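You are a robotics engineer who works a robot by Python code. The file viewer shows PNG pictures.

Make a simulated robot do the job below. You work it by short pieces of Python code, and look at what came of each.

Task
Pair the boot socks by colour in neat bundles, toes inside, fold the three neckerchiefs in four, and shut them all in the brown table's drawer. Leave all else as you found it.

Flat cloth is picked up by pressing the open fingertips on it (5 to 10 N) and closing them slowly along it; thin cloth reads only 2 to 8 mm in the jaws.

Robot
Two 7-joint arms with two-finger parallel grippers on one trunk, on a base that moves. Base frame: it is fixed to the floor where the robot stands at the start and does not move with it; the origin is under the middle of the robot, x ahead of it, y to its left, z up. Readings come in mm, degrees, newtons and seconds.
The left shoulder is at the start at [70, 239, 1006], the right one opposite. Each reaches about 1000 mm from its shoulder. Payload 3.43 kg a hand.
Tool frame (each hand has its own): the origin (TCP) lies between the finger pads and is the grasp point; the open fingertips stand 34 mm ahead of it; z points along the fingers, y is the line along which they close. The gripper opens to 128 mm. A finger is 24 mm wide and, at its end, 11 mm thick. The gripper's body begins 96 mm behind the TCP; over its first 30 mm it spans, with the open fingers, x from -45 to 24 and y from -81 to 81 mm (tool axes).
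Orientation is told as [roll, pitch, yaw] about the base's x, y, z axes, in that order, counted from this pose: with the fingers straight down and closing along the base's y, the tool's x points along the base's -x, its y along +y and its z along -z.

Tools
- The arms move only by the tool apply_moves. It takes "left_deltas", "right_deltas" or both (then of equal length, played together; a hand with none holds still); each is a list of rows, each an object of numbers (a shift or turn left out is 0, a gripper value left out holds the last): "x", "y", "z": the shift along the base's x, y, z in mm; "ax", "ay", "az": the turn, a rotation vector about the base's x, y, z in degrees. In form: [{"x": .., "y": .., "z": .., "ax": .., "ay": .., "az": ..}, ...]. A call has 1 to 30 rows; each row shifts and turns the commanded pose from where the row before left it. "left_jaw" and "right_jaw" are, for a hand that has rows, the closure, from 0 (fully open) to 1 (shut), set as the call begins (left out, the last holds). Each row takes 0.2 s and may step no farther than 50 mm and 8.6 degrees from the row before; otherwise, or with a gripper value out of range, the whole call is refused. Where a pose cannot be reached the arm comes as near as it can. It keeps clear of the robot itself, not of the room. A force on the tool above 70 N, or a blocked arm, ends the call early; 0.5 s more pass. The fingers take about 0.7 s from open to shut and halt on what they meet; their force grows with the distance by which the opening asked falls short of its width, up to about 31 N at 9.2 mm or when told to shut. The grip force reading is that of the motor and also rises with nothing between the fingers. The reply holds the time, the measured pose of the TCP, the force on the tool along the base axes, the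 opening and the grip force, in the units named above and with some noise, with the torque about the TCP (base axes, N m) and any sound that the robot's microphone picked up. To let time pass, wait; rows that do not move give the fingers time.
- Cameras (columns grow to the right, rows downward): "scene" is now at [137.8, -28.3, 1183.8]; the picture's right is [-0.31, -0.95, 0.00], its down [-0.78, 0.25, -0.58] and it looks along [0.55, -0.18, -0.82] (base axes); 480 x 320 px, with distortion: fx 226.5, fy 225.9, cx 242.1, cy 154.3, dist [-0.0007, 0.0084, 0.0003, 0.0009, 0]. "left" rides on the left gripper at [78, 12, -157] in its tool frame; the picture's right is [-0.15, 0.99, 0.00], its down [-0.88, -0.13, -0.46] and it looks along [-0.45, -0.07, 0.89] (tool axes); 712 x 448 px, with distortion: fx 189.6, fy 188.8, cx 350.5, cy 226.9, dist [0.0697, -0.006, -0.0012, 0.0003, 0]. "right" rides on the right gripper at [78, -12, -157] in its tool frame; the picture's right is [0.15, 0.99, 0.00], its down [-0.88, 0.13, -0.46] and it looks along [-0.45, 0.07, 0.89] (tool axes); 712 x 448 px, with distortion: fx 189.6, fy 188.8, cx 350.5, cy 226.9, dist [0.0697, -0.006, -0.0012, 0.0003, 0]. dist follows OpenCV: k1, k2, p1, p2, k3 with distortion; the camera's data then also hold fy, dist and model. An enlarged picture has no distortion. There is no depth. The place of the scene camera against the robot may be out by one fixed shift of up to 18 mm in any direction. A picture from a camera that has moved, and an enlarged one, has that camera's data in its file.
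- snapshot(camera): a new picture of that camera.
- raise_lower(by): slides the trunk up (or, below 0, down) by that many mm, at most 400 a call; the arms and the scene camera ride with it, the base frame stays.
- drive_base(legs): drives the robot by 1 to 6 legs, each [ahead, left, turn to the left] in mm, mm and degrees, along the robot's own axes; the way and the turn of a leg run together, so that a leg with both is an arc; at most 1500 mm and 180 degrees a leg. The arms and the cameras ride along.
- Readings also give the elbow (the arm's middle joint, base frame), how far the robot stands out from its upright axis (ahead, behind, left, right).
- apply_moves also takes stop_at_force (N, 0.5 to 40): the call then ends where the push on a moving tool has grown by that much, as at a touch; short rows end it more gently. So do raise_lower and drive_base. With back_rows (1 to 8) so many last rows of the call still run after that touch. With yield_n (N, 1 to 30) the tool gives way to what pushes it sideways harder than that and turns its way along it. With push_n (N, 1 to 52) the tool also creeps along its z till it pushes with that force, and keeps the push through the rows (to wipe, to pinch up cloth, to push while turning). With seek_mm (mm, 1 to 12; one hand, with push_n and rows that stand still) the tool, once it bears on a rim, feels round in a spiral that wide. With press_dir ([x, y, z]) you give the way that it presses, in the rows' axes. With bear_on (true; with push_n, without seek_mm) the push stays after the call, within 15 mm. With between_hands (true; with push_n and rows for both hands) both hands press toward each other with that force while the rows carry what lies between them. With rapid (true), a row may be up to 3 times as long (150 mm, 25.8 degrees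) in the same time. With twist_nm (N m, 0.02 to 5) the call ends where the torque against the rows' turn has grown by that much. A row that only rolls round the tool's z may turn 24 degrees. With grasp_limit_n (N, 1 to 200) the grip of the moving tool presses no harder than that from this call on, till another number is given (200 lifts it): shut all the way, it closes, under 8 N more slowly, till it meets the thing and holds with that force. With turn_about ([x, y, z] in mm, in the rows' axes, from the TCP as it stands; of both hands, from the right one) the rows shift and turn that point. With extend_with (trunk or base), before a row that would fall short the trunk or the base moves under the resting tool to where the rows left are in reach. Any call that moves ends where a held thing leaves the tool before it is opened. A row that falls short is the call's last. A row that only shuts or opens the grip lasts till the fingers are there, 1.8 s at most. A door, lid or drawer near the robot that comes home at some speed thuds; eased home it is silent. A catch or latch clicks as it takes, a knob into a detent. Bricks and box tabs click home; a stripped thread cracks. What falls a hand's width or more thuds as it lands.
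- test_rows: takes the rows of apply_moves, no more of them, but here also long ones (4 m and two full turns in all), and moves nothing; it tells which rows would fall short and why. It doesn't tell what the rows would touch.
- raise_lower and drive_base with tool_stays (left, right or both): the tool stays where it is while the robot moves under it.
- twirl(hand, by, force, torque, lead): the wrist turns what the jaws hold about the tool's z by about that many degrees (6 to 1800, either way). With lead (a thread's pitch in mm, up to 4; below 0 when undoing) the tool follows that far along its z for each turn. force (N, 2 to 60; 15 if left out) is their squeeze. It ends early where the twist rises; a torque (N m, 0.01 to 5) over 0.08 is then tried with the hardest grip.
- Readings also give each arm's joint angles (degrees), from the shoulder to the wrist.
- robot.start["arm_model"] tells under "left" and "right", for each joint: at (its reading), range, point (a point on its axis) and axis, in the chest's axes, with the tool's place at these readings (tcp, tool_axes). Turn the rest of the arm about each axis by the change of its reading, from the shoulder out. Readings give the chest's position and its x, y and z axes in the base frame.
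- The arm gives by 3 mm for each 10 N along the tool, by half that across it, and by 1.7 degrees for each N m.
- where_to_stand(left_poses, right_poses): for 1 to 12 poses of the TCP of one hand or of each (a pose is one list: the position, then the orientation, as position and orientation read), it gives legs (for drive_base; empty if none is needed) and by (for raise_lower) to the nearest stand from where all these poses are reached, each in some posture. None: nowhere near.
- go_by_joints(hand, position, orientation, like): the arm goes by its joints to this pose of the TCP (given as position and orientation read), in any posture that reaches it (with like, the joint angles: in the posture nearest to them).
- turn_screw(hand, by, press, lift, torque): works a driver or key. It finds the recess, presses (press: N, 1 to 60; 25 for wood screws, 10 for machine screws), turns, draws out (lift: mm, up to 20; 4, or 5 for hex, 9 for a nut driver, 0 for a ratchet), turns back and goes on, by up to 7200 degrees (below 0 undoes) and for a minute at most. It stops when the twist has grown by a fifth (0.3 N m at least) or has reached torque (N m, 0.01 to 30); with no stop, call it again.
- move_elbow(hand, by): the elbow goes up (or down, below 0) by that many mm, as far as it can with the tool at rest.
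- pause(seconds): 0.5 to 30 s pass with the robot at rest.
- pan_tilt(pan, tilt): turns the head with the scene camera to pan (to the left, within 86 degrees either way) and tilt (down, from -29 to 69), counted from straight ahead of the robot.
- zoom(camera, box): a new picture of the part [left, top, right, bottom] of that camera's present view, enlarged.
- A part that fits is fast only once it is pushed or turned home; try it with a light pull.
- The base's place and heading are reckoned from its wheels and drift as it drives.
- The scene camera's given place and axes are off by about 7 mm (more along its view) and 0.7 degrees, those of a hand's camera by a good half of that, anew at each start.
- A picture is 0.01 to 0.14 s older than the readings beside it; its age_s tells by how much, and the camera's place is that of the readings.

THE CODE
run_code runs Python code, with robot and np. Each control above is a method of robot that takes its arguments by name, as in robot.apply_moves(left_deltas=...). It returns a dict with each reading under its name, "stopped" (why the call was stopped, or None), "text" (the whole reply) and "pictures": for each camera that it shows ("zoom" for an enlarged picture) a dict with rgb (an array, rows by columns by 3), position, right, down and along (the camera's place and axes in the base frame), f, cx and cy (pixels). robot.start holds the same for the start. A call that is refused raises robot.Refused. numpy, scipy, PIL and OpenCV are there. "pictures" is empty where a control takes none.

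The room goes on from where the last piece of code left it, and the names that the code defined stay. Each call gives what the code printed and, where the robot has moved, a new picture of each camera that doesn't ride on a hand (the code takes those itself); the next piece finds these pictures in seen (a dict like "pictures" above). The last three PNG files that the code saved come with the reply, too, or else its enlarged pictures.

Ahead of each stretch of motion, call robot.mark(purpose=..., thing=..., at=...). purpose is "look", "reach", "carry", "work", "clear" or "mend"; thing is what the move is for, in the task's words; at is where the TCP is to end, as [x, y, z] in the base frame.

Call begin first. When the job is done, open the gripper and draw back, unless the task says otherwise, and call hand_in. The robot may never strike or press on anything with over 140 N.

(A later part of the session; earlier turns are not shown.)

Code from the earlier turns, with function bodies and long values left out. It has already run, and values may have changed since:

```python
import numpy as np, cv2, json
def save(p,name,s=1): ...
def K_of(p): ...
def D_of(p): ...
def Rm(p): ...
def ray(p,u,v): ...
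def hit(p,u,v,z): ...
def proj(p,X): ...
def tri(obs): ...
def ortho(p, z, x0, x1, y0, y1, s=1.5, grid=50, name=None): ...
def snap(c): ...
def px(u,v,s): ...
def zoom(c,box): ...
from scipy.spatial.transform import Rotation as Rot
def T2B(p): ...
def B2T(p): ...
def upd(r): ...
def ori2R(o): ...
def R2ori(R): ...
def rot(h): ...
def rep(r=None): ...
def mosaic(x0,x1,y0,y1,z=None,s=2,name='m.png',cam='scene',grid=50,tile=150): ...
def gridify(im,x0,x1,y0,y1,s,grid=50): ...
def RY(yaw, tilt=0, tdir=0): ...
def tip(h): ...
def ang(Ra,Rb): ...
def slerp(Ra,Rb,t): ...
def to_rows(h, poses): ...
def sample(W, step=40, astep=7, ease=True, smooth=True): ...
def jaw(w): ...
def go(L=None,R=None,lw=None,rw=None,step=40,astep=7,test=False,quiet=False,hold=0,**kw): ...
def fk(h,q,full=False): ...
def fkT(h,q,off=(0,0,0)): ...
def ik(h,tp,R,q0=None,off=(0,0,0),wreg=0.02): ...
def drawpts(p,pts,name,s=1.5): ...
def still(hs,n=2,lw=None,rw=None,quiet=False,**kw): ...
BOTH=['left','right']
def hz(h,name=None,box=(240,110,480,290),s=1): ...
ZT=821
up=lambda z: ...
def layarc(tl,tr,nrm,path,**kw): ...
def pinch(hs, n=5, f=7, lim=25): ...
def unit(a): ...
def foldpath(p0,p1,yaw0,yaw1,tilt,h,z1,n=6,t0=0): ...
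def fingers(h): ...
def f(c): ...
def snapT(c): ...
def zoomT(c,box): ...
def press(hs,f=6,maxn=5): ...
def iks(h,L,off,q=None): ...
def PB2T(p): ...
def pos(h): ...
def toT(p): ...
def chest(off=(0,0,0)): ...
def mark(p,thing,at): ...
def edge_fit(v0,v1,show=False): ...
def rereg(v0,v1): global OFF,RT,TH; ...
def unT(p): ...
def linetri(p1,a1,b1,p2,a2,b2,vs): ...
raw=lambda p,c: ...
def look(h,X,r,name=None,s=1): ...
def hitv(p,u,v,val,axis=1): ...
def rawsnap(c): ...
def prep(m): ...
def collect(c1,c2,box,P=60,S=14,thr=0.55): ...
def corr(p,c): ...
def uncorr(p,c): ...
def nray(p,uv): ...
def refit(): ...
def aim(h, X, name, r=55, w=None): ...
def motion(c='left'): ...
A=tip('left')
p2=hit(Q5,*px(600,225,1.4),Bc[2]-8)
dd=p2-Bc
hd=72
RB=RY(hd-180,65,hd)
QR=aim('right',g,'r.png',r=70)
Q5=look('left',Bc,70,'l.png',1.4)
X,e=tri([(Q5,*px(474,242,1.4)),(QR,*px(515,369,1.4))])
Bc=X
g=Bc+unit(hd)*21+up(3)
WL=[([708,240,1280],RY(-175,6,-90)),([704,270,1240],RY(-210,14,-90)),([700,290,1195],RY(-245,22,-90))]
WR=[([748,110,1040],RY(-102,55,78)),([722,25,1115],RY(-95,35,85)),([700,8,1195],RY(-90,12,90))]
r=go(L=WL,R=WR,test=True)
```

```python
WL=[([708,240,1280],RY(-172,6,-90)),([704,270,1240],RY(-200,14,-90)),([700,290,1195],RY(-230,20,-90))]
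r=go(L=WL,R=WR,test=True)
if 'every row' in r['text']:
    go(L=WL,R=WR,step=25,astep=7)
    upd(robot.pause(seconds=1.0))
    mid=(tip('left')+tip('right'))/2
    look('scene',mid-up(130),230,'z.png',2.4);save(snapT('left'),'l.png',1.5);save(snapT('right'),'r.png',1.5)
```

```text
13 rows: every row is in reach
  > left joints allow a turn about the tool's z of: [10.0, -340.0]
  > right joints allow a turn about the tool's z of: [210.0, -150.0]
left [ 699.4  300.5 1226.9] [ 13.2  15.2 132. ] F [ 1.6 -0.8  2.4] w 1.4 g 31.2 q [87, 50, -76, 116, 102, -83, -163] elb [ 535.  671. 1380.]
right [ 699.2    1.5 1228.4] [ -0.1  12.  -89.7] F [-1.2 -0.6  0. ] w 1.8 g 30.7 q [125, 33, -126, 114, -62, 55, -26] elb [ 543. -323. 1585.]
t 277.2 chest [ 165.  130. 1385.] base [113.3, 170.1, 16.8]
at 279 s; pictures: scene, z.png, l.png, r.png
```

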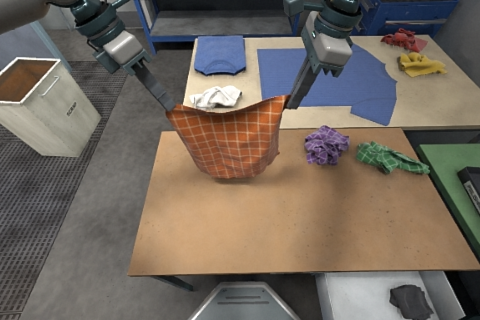

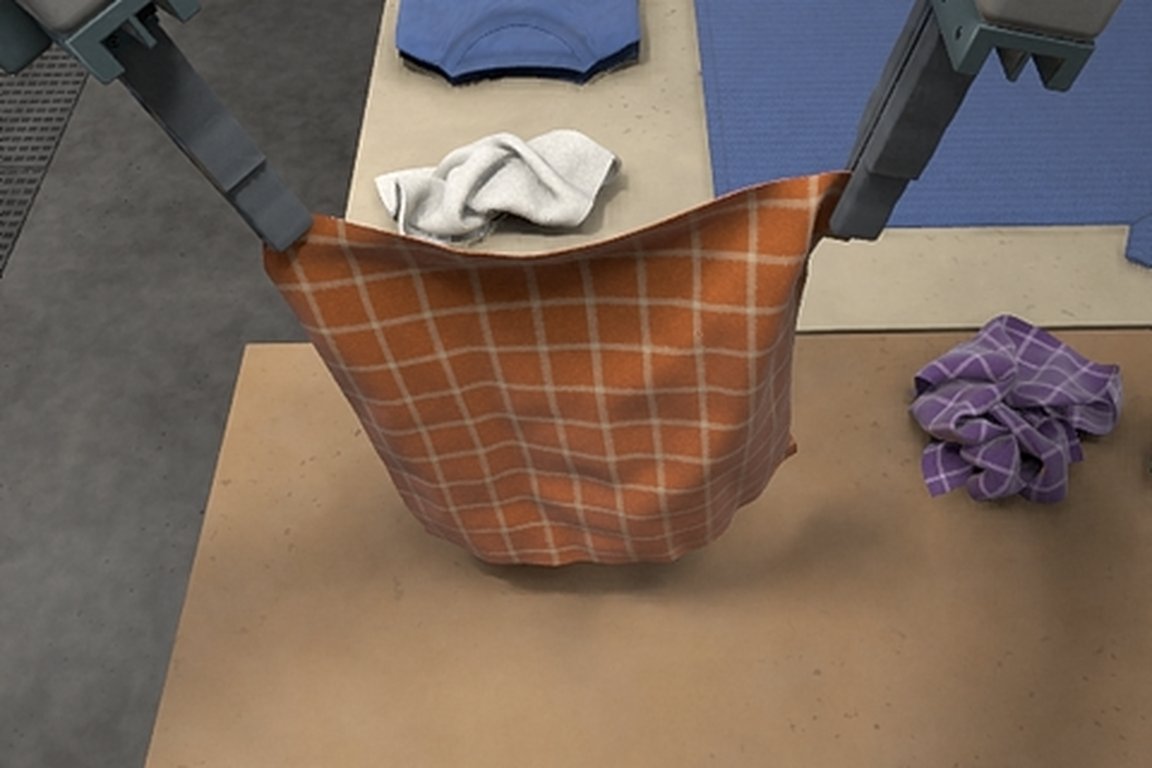

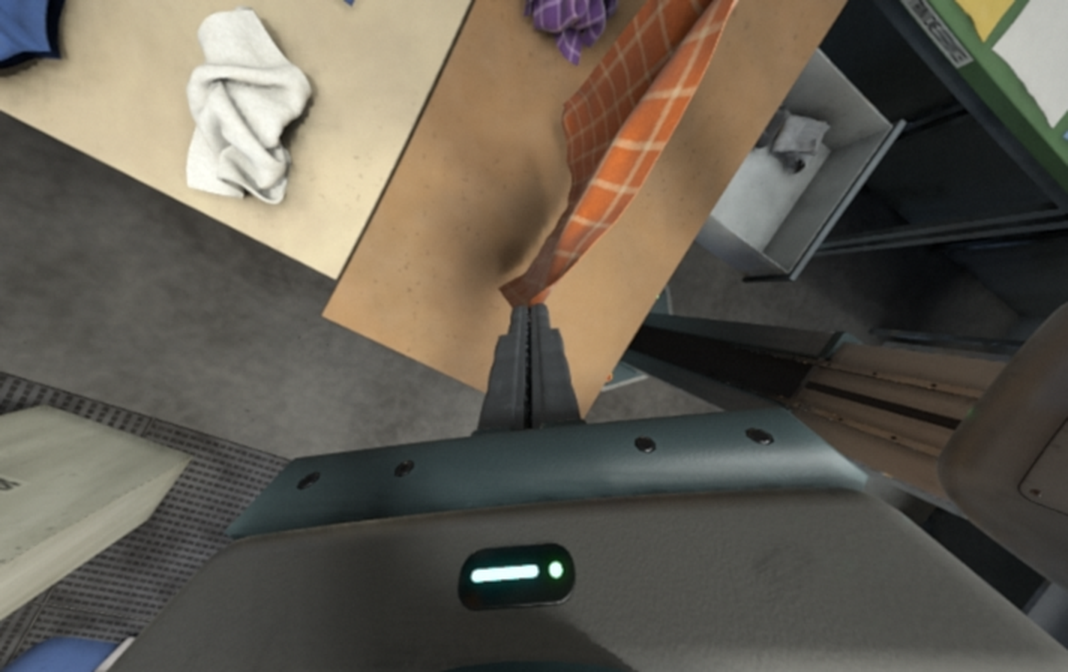

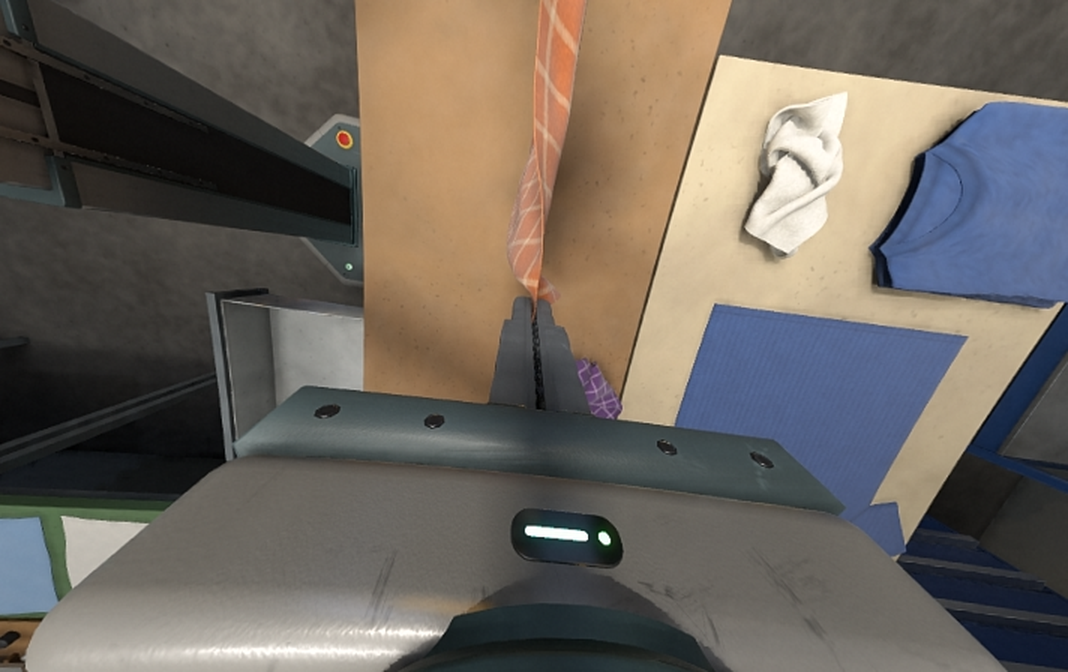

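```python
RL0,RR0=rot('left'),rot('right'); vl,vr=297,3
def both(u,z,tilt=0,vl_=None,vr_=None):
    T=Rot.from_euler('y',-tilt,degrees=True).as_matrix()   # tilt>0: fingers point toward +u
    return ([u,vl if vl_ is None else vl_,ZT+z],T@RL0),([u,vr if vr_ is None else vr_,ZT+z],T@RR0)
def gob(P,**kw):
    W=[both(*p) for p in P]; return go(L=[w[0] for w in W],R=[w[1] for w in W],**kw)
P=[(790,355),(790,325),(735,280),(650,215),(570,165)]
r=gob(P,test=True)
if 'every row' in r['text']:
    gob(P,step=24)
    M=mosaic(500,880,-80,400,z=ZT+1,s=2.2)
    save(snapT('left'),'l.png',1.5);save(snapT('right'),'r.png',1.5)
```

```text
11 rows: left hand would fall short: row 3 (row 3: joint 7 at its end (1 is at the shoulder); short by 18.0 mm and 0.0 degrees; another posture of the arm reaches the last pose; with extend_with the robot looks for a place from which the rows are in reach)
at 279 s; pictures: scene
```

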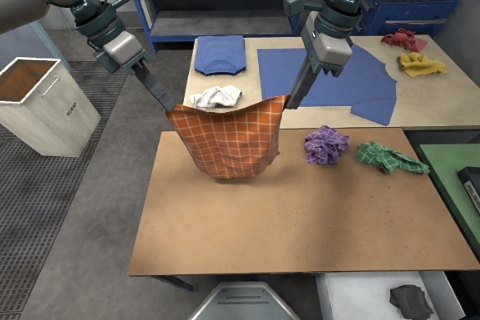

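```python
RL0=RY(-212,20,-90)
r=gob(P+[(620,140),(740,15)],test=True)
if 'every row' in r['text']:
    gob(P,step=24)
    M=mosaic(500,880,-80,400,z=ZT+1,s=2.2)
    save(snapT('left'),'l.png',1.5);save(snapT('right'),'r.png',1.5)
```

```text
17 rows: every row is in reach
  > left joints allow a turn about the tool's z of: [40.0, -310.0]
  > right joints allow a turn about the tool's z of: [170.0, -190.0]
left [ 569.5  307.9 1018.4] [ 17.   10.7 148.9] F [ 1.4 -2.5  2. ] w 1.4 g 31.5 q [65, 58, -88, 135, 71, -66, -136] elb [ 467.  711. 1279.]
right [ 569.7   -3.6 1019.5] [  0.3  11.9 -89.6] F [-0.5  0.5  0.3] w 1.8 g 30.6 q [96, 38, -124, 134, -112, 53, 10] elb [ 581. -353. 1405.]
t 282.7 chest [ 164.  130. 1385.] base [113.3, 170.1, 16.8]
at 283 s; pictures: scene, m.png, l.png, r.png
```

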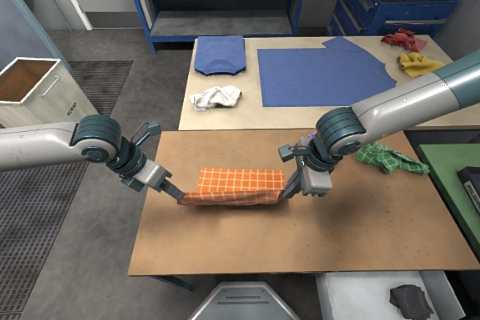

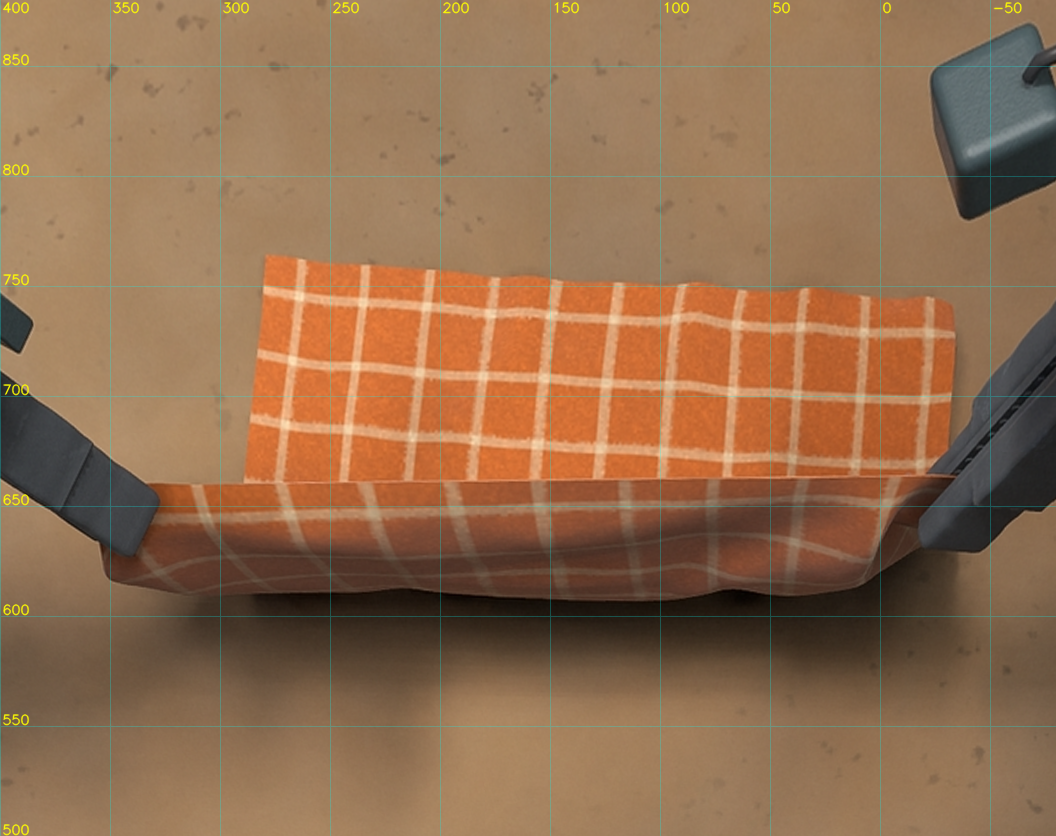

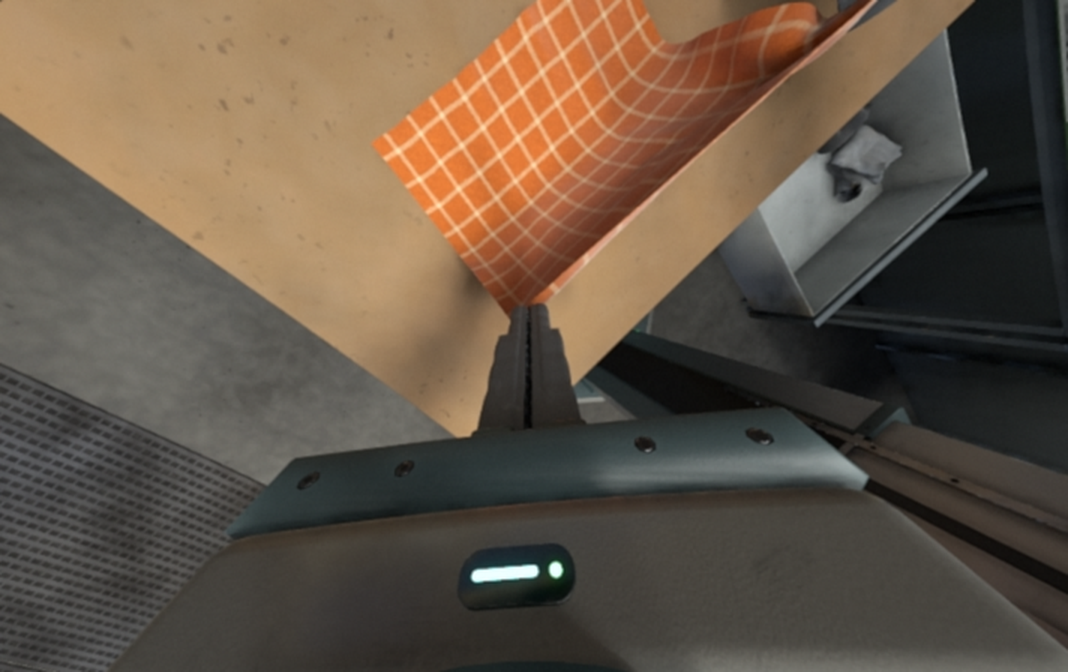

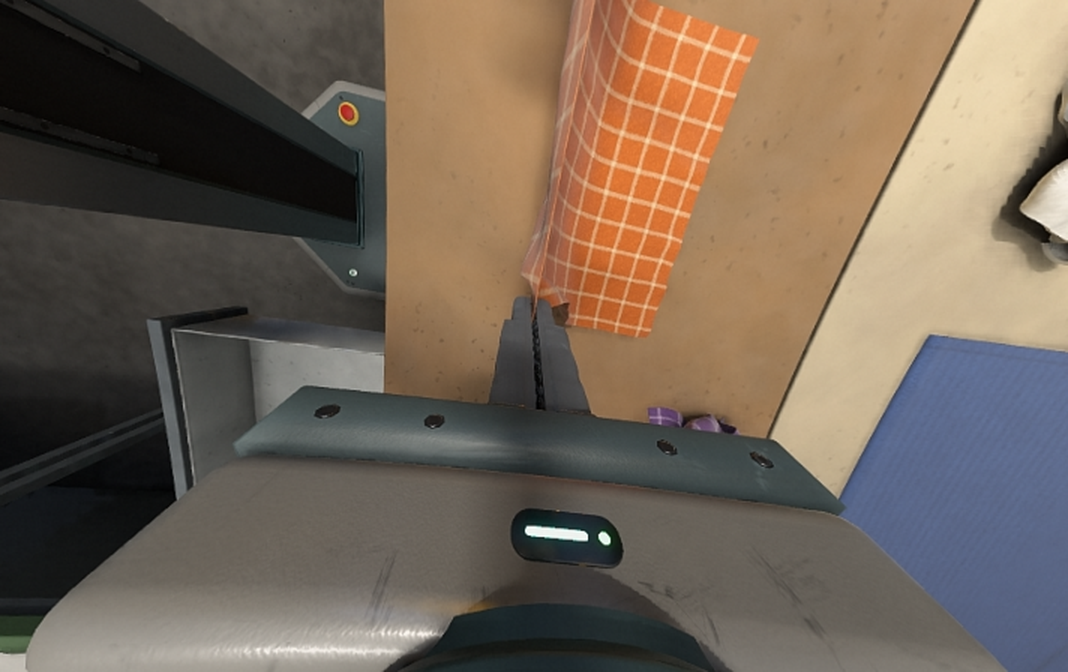

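```python
def foldover(FL,FR,flap,hdg,tilt=25,z1=10,start=None,**kw):
    # FL,FR: final fingertip places; hdg: heading of the move; flap: fingertip-to-fold length
    d=unit(hdg); axr=np.array([-d[1],d[0],0]); W={}
    prof=[(0,.98,0),(.28,.8,.35),(.6,.54,.7),(.85,.28,.95),(1,0,1)]
    for h,F,R0 in(('L',FL,RL0),('R',FR,RR0)):
        F=np.array(F,float); W[h]=[(F-d*flap*(1-x)+up(max(z*flap,z1) if z else z1),Rot.from_rotvec(axr*np.radians(tilt*t)).as_matrix()@R0) for x,z,t in prof]
    r=go(**W,test=True)
    if 'every row' in r['text']: go(**W,step=20,**kw)
    return W
mark('work','orange neckerchief',[740,-30,860])
W=foldover([751,267,ZT],[725,-25.6,ZT],142,-4,tilt=27,z1=11)
M=mosaic(540,840,-80,340,z=ZT+2,s=2.6)
hz('left','l.png',box=(220,90,500,290));hz('right','r.png',box=(220,90,500,290));
```

```text
8 rows: left hand would fall short: row 7, 8 (row 7: joint 7 at its end (1 is at the shoulder); short by 16.0 mm and 1.0 degrees; another posture of the arm reaches the last pose; with extend_with the robot looks for a place from which the rows are in reach)
at 283 s; pictures: scene, m.png, l.png, r.png
```

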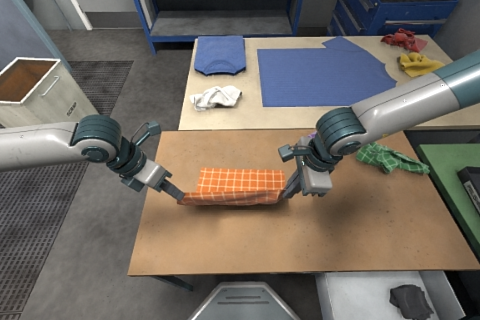

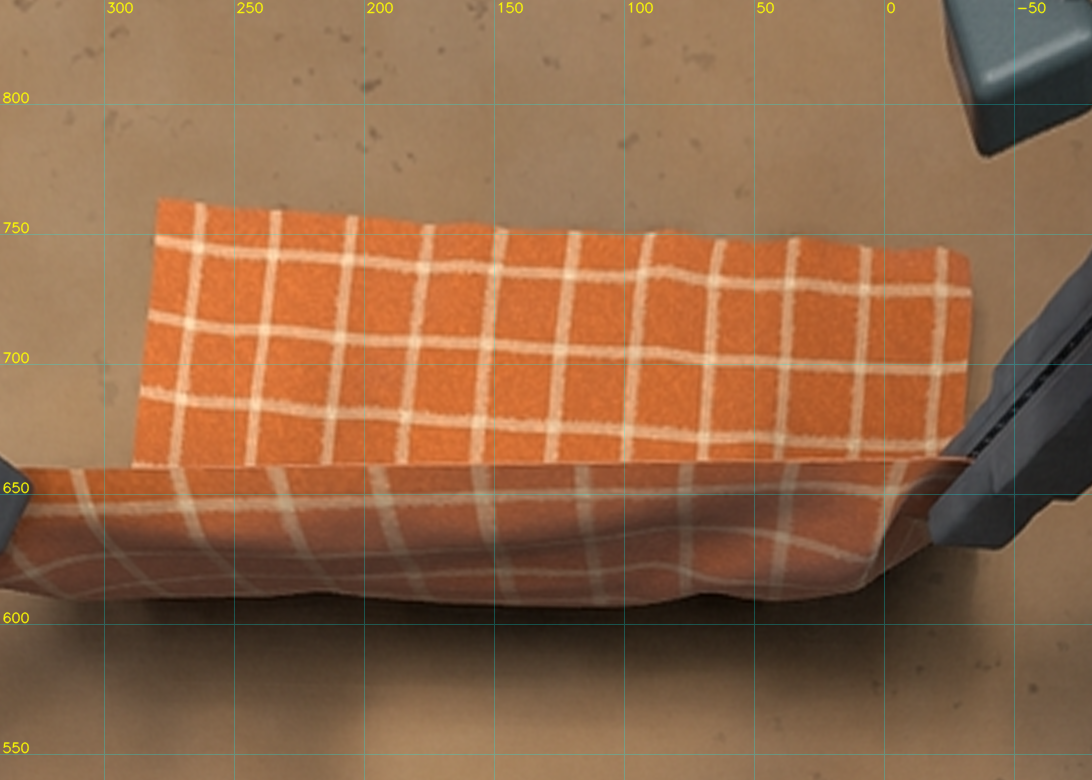

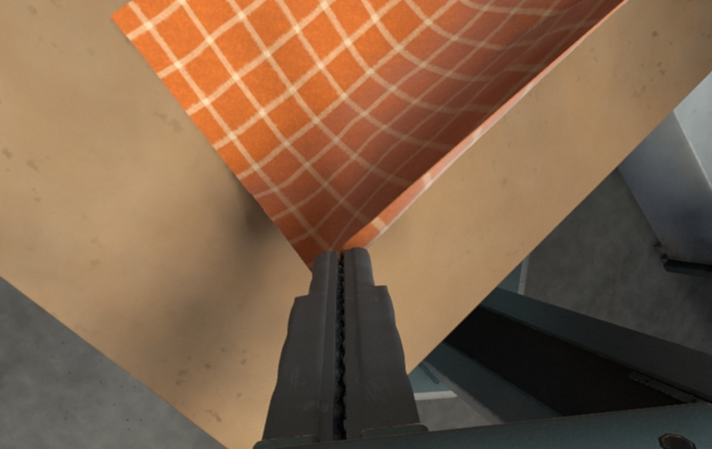

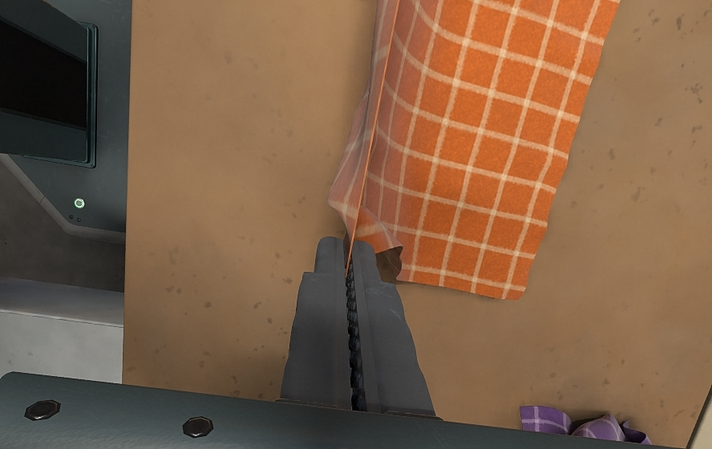

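```python
RL0=RY(-194,20,-90);RR0=RY(-92,18,-92)
W=foldover([751,267,ZT],[725,-25.6,ZT],142,-4,tilt=27,z1=11)
M=mosaic(540,840,-80,340,z=ZT+2,s=2.6)
hz('left','l.png',box=(220,90,500,290));hz('right','r.png',box=(220,90,500,290));
```

```text
11 rows: every row is in reach
  > left joints allow a turn about the tool's z of: [10.0, -340.0]
  > right joints allow a turn about the tool's z of: [220.0, -120.0]
left [765.7 277.8 860.2] [ 23.7 -22.2 166.4] F [ 0.8 -1.   2.8] w 1.4 g 31.0 q [61, 23, -85, 55, 101, -82, -162] elb [ 589.  503. 1191.]
right [739.4 -16.5 861.6] [-28.  -15.1 -83.9] F [-0.  -0.1  2.5] w 1.8 g 31.5 q [76, 7, -123, 55, -73, 84, -46] elb [ 638. -137. 1263.]
t 286.3 chest [ 165.  130. 1386.] base [113.3, 170.1, 16.8]
at 286 s; pictures: scene, m.png, l.png, r.png
```

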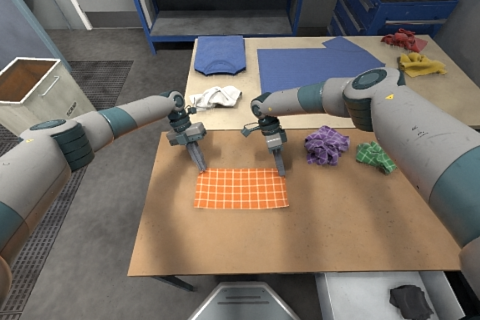

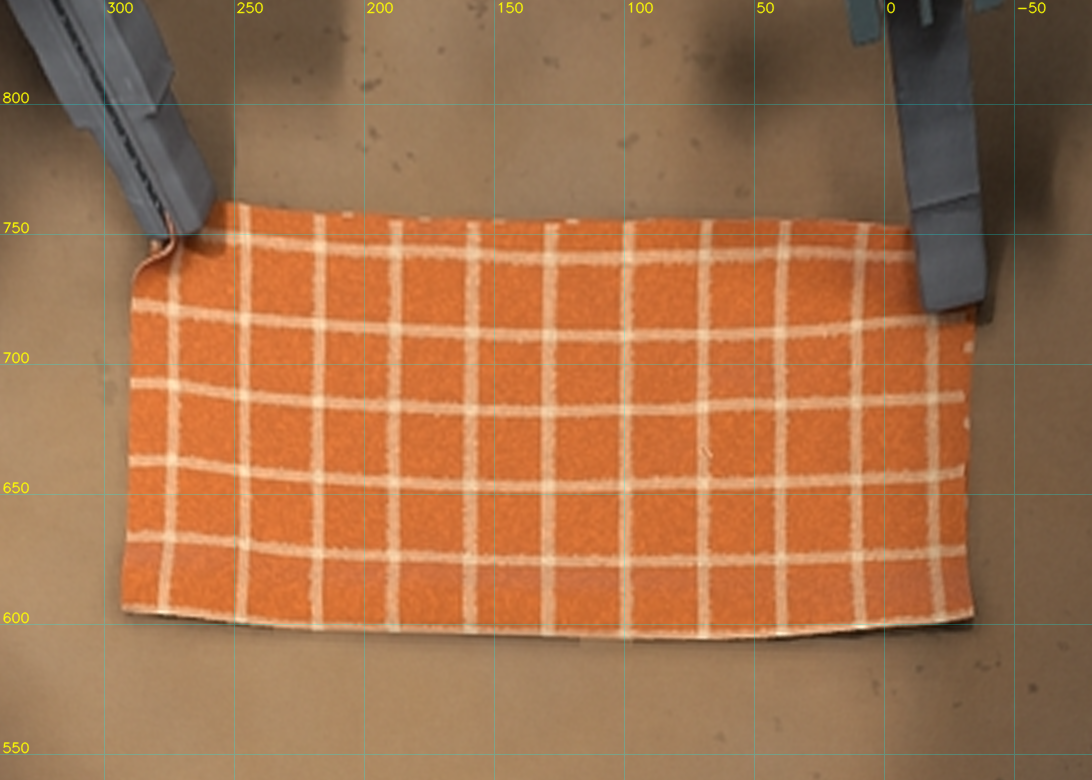

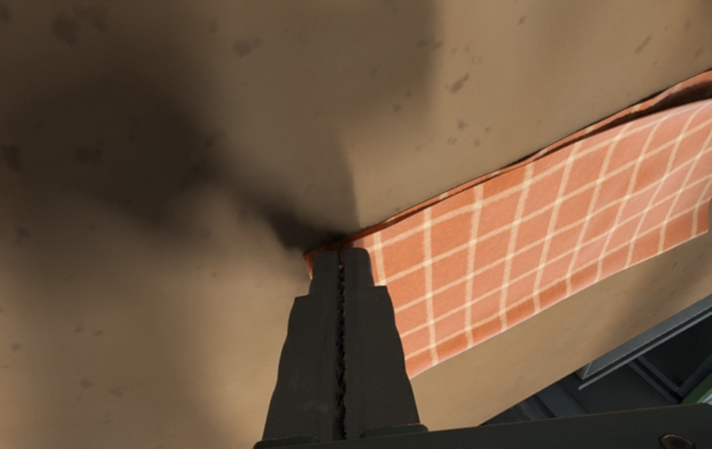

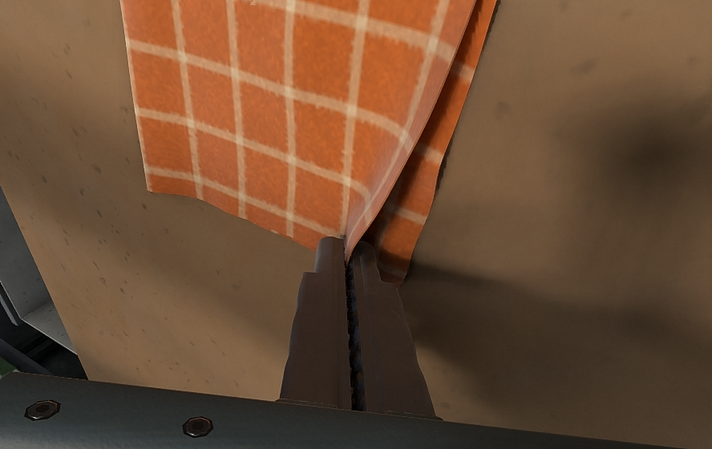

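```python
mark('clear','orange neckerchief',[760,60,930])
tl_,tr_=tip('left'),tip('right');zl,zr=rot('left')[:,2],rot('right')[:,2]
go(L=[(tl_+up(3)-zl*2,None)],R=[(tr_+up(3)-zr*2,None)],lw=14,rw=14,quiet=True,hold=1)
go(L=[(tl_+up(6)-zl*35,None),([800,250,900],RY(-183,8,180))],R=[(tr_+up(6)-zr*35,None),([690,-120,900],RY(-40))],step=35)
M=mosaic(540,840,-80,340,z=ZT+2,s=2.6)
for tl in (0,3,6,9):
    print(tl)
    RLp=Rot.from_euler('y',tl,degrees=True).as_matrix()@RY(-183,3.5,87);RRp=Rot.from_euler('y',-tl,degrees=True).as_matrix()@RY(-3,3.5,87)
    go(L=[([770,0,880],RLp),([735,-24,830],RLp)],R=[([590,-40,880],RRp),([615,-20,830],RRp)],test=True)
```

```text
> left joints allow a turn about the tool's z of: [40.0, -300.0]
  > right joints allow a turn about the tool's z of: [250.0, -100.0]
left [805.4 249.4 934. ] [  0.4  -8.2 176.7] F [0.5 0.4 0. ] w 13.7 g 0.1 q [73, 22, -95, 74, 84, -80, -130] elb [ 623.  497. 1265.]
right [ 690.7 -120.8  934.3] [ -0.1   0.3 -40.3] F [-0.3 -0.5  0.1] w 13.7 g 0.1 q [88, 41, -124, 108, -103, 58, -69] elb [ 565. -374. 1359.]
t 290.9 chest [ 165.  129. 1385.] base [113.3, 170.1, 16.8]
0
9 rows: every row is in reach
3
9 rows: every row is in reach
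6
9 rows: every row is in reach
9
9 rows: every row is in reach
at 291 s; pictures: scene, m.png
```

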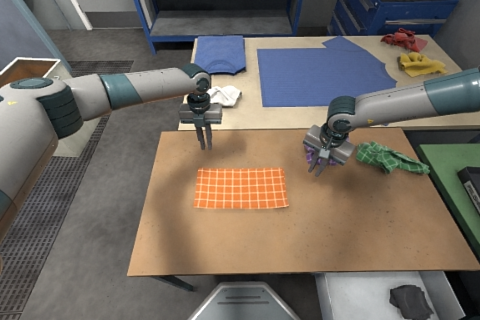

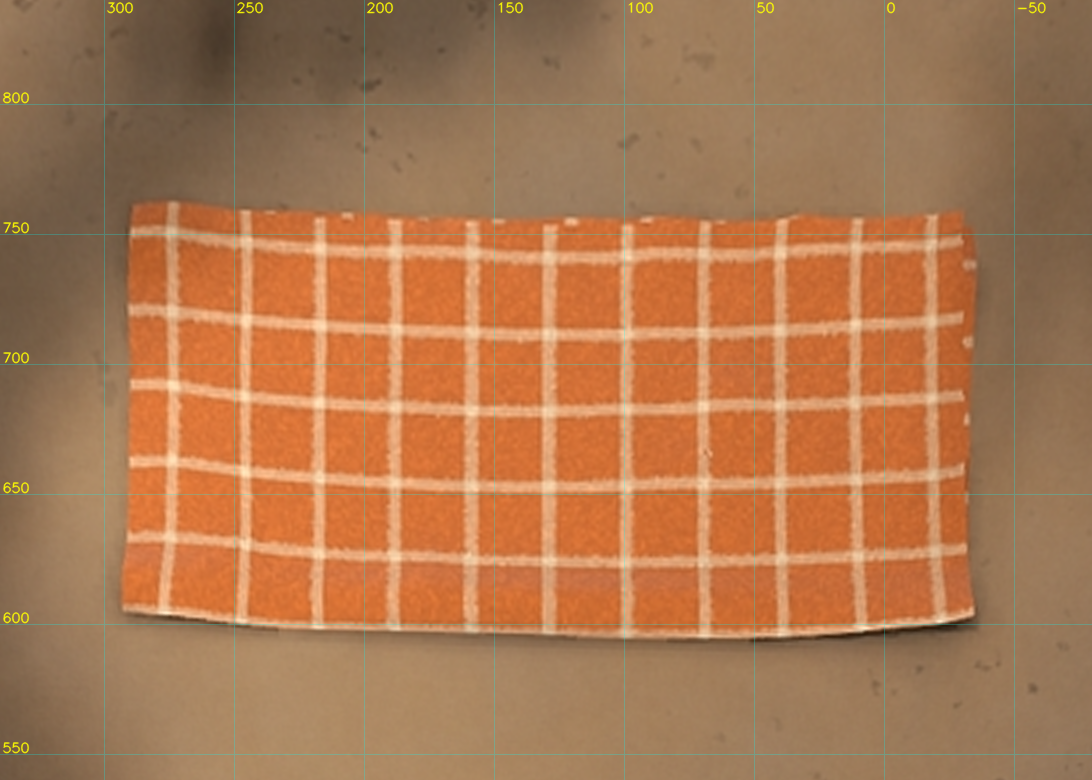

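```python
cl=np.array([738,-24.5,0.]);cr=np.array([616,-24,0.])
RLp=RY(-180,3,90);RRp=Rot.from_euler('y',-7,degrees=True).as_matrix()@RY(0,3,90)
mark('reach','end of the folded orange neckerchief',cr+up(857))
WL=[([790,60,890],RLp),(cl+[8,0,862],RLp),(cl+up(ZT+14),RLp)];WR=[([620,-60,890],RRp),(cr+[-4,0,862],RRp),(cr+up(ZT+14),RRp)]
go(L=WL,R=WR,lw=28,rw=28,step=35)
QL=aim('left',cl+up(ZT+1),'l.png');QR=aim('right',cr+up(ZT+1),'r.png');look('scene',[675,-24,1000],200,'z.png',2);
```

```text
> left joints allow a turn about the tool's z of: [60.0, -300.0]
  > right joints allow a turn about the tool's z of: [320.0, -110.0]
left [738.4 -25.4 869.3] [-3.2e+00  1.0e-01 -1.8e+02] F [ 1.1 -0.2  0.4] w 27.4 g 0.1 q [67, -10, -100, 58, 72, -76, -107] elb [ 610.  260. 1215.]
right [610.6 -25.9 869.1] [ 3.1 -7.2  0.1] F [-1.  -0.9  0.8] w 27.7 g 0.1 q [77, 33, -125, 118, -132, 59, -78] elb [ 587. -323. 1284.]
t 294.6 chest [ 165.  127. 1386.] base [113.3, 170.1, 16.8]
at 295 s; pictures: scene, l.png, r.png, z.png
```

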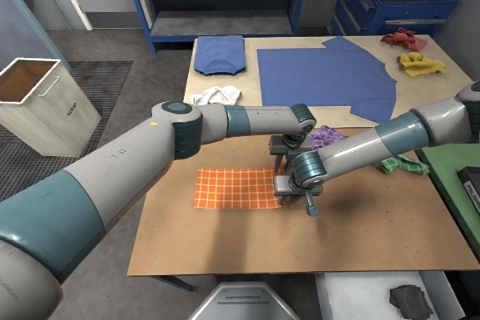

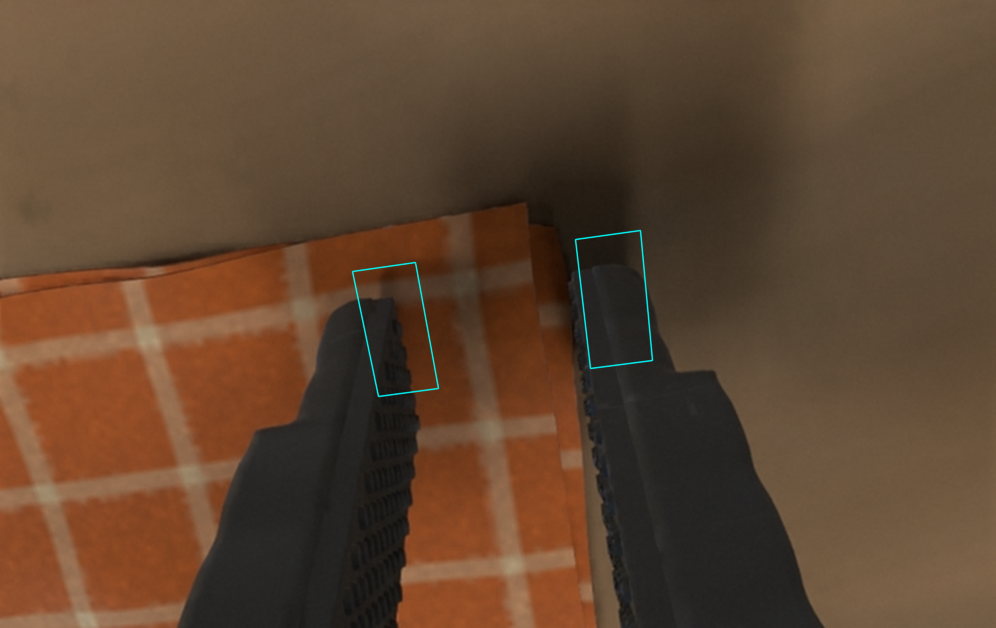

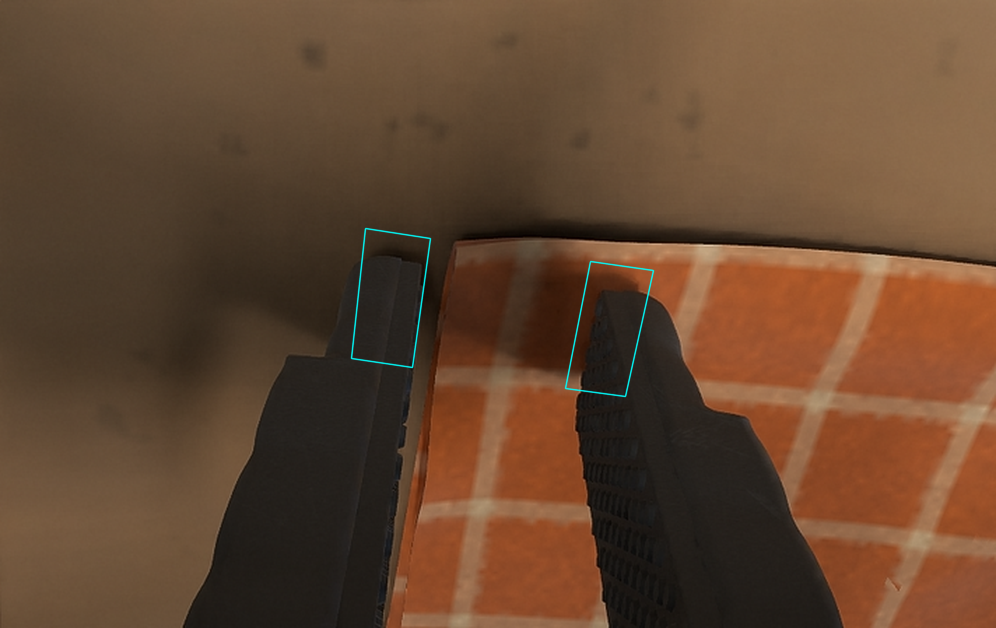

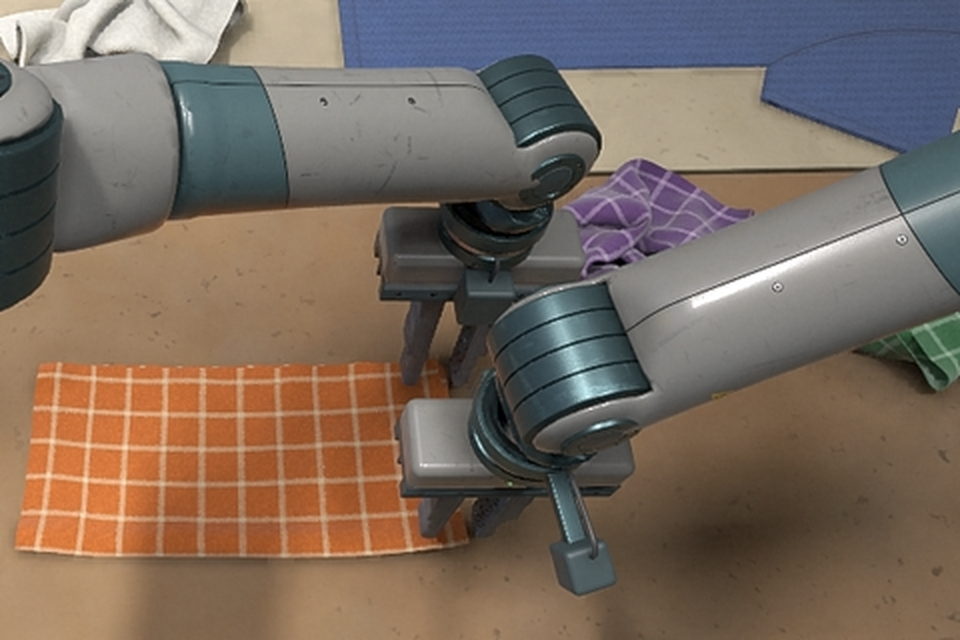

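```python
cl=np.array([740,-25,0.]);cr=np.array([616.5,-24,0.])
go(L=[(cl+up(ZT+3),RLp)],R=[(cr+up(ZT+4),RRp)],push_n=6,hold=2,quiet=True);press(BOTH)
still(BOTH,5,lw=0,rw=0,push_n=6,grasp_limit_n=25)
hz('left','l.png',box=(270,140,440,260));hz('right','r.png',box=(270,140,440,260));
```

```text
touch [([740.1, -25.2, 821.2], 6.3), ([616.9, -23.6, 823.1], 6.1)]
  > left joints allow a turn about the tool's z of: [60.0, -300.0]
  > right joints allow a turn about the tool's z of: [320.0, -110.0]
left [739.7 -27.3 855.8] [  -2.9   -0.2 -180. ] F [-1.1  0.6  5.7] w 2.2 g 31.0 q [65, -11, -100, 54, 72, -75, -109] elb [ 603.  252. 1207.]
right [614.  -24.9 856.9] [ 2.9 -6.9  0.3] F [-0.7 -0.2  7.6] w 1.8 g 25.1 q [76, 32, -125, 116, -132, 58, -80] elb [ 587. -318. 1277.]
t 300.2 chest [ 164.  128. 1386.] base [113.2, 170.1, 16.8]
at 300 s; pictures: scene, l.png, r.png
```

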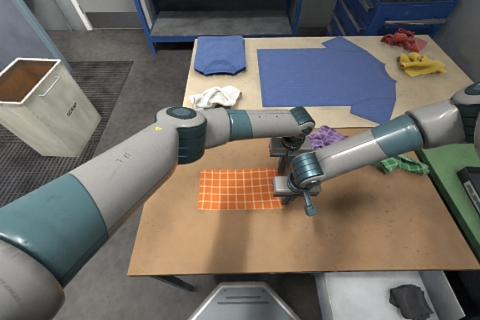

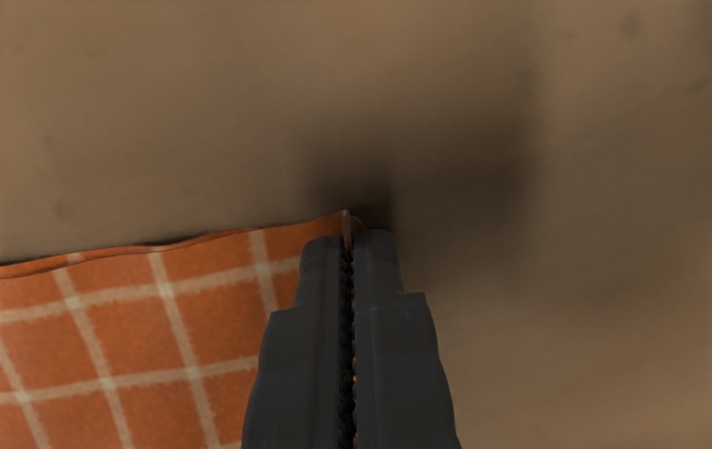

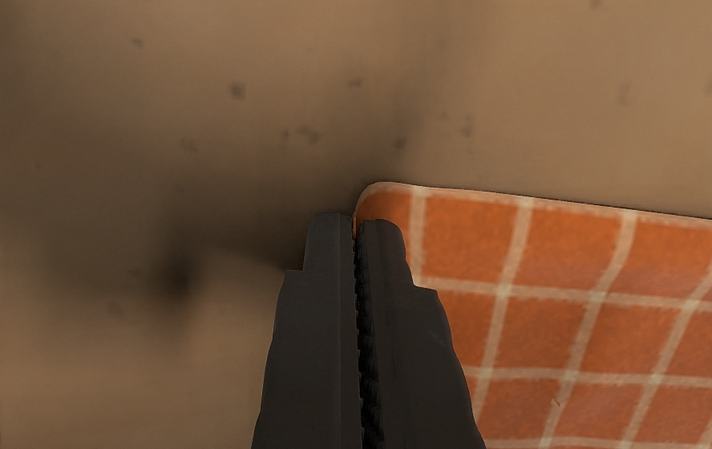

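```python
def pairposes(mid,z,yaw,sep,tilt=0,spread=(3,7)):
    # left hand at +u of the pair when yaw=0; tilt>0: fingers point toward +v
    Z=Rot.from_euler('z',yaw,degrees=True).as_matrix();T=Rot.from_euler('x',tilt,degrees=True).as_matrix()
    m=np.array([mid[0],mid[1],z],float);o=Z@np.array([sep/2,0,0])
    return (m+o,Z@T@Rot.from_euler('y',spread[0],degrees=True).as_matrix()@RY(-180)),(m-o,Z@T@Rot.from_euler('y',-spread[1],degrees=True).as_matrix()@RY(0))
def gop(P,**kw):
    W=[pairposes(*p) for p in P]; return go(L=[w[0] for w in W],R=[w[1] for w in W],**kw)
SEP=float(np.linalg.norm((tip('left')-tip('right'))[:2]));print(SEP)
P=[((678,0),900,0,SEP),((672,10),1020,10,SEP),((640,-40),1125,35,SEP),((591,-107),1145,55,SEP)]
mark('carry','orange neckerchief',[153,-355,990])
r=gop(P,test=True)
if 'every row' in r['text']:
    gop(P,step=32)
    mid=(tip('left')+tip('right'))/2
    look('scene',mid-up(130),180,'z.png',2.4);hz('left','l.png',box=(220,90,500,290));hz('right','r.png',box=(220,90,500,290));
```

```text
121.60839666709843
13 rows: every row is in reach
  > left joints allow a turn about the tool's z of: [140.0, -200.0]
  > right joints allow a turn about the tool's z of: [330.0, -10.0]
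left [ 627.5  -55.2 1176.1] [  -0.4   -2.7 -124.8] F [ 0.2  0.2 -0.1] w 2.2 g 31.1 q [88, -6, -83, 94, 89, -95, -25] elb [ 653.  292. 1371.]
right [ 553.5 -160.8 1175.6] [ 0.  -7.  54.9] F [-0.8 -0.1  0.8] w 1.8 g 24.8 q [119, 66, -119, 143, -87, 73, -160] elb [ 409. -490. 1471.]
t 304.0 chest [ 165.  127. 1385.] base [113.3, 170.1, 16.8]
at 305 s; pictures: scene, z.png, l.png, r.png
```

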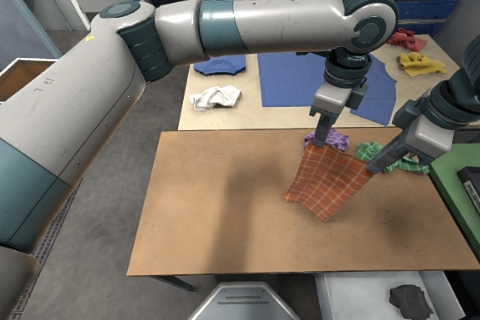

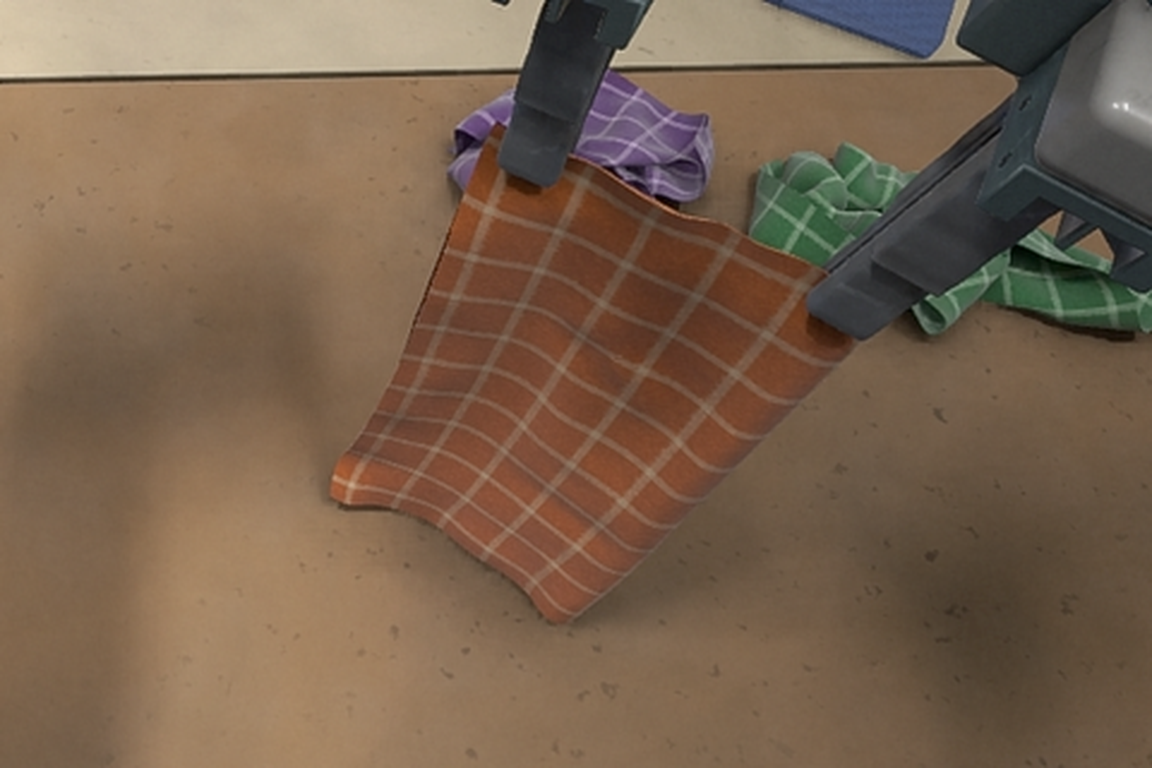

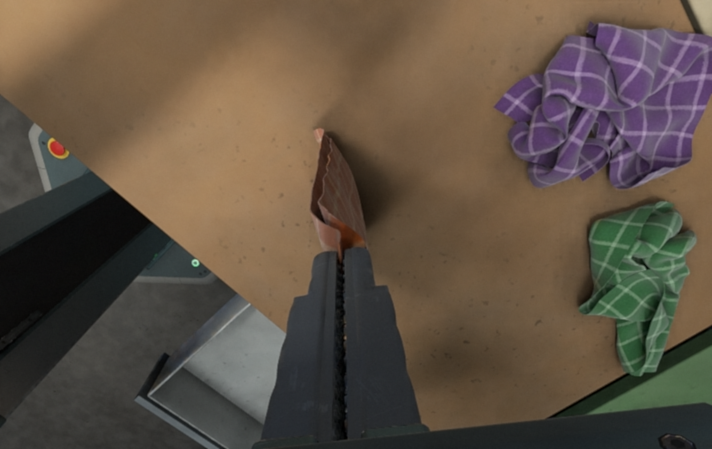

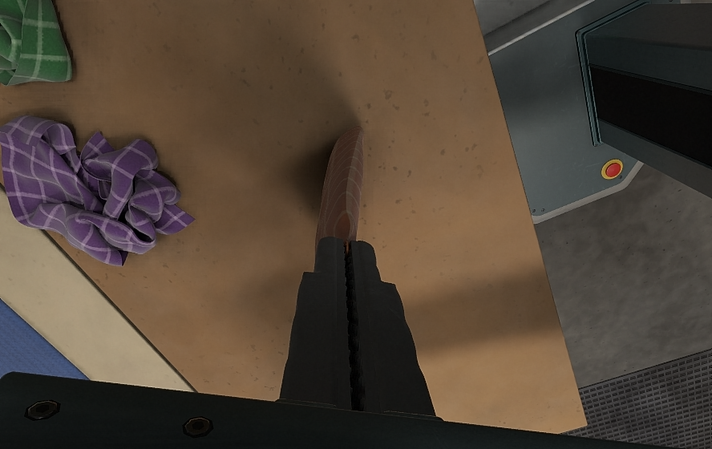

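```python
rep(robot.drive_base(legs=[[0,0,-55]]))
rereg(-540,60)
print(tip('left'),tip('right'))
rep(robot.raise_lower(by=-170))
mid=(tip('left')+tip('right'))/2
look('scene',[240,-330,700],230,'z.png',2.4);QL=hz('left','l.png',box=(160,40,560,300));QR=hz('right','r.png',box=(160,40,560,300));
```

```text
left [ 252.5 -366.8 1176.2] [  0.   -2.6 177.3] F [-0.1 -0.4  0.6] w 2.2 g 31.0 q [88, -6, -83, 94, 89, -95, -25] elb [ 560. -203. 1372.]
right [ 123.8 -360.4 1175.6] [-0. -7. -3.] F [-0.5  0.4  0.7] w 1.8 g 24.8 q [119, 66, -119, 143, -87, 73, -160] elb [-232. -413. 1471.]
t 308.1 chest [ 160.  124. 1385.] base [115.5, 173.8, -40.7]
edge: slope deg 1.40, u at v=128: 398.2, inliers 0.73
TH 15.89 OFF [ 3.9 -5.2 -0. ] chest [ 160.7  122.4 1385.1]
[ 264.80082623 -364.37576976 1142.23500063] [ 141.66448631 -361.2402943  1141.85343084]
left [ 265.6 -364.1 1007.3] [  0.   -2.5 178.7] F [-0.  -0.5  1.8] w 2.2 g 30.4 q [88, -6, -83, 94, 89, -95, -25] elb [ 564. -189. 1203.]
right [ 137.3 -361.4 1006.8] [-0.  -7.1 -1.6] F [-0.7  0.4  0.8] w 1.8 g 25.0 q [119, 66, -119, 143, -87, 73, -160] elb [-222. -418. 1301.]
t 311.0 chest [ 156.  128. 1216.] base [115.5, 173.8, -40.7]
at 311 s; pictures: scene, z.png, l.png, r.png
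```

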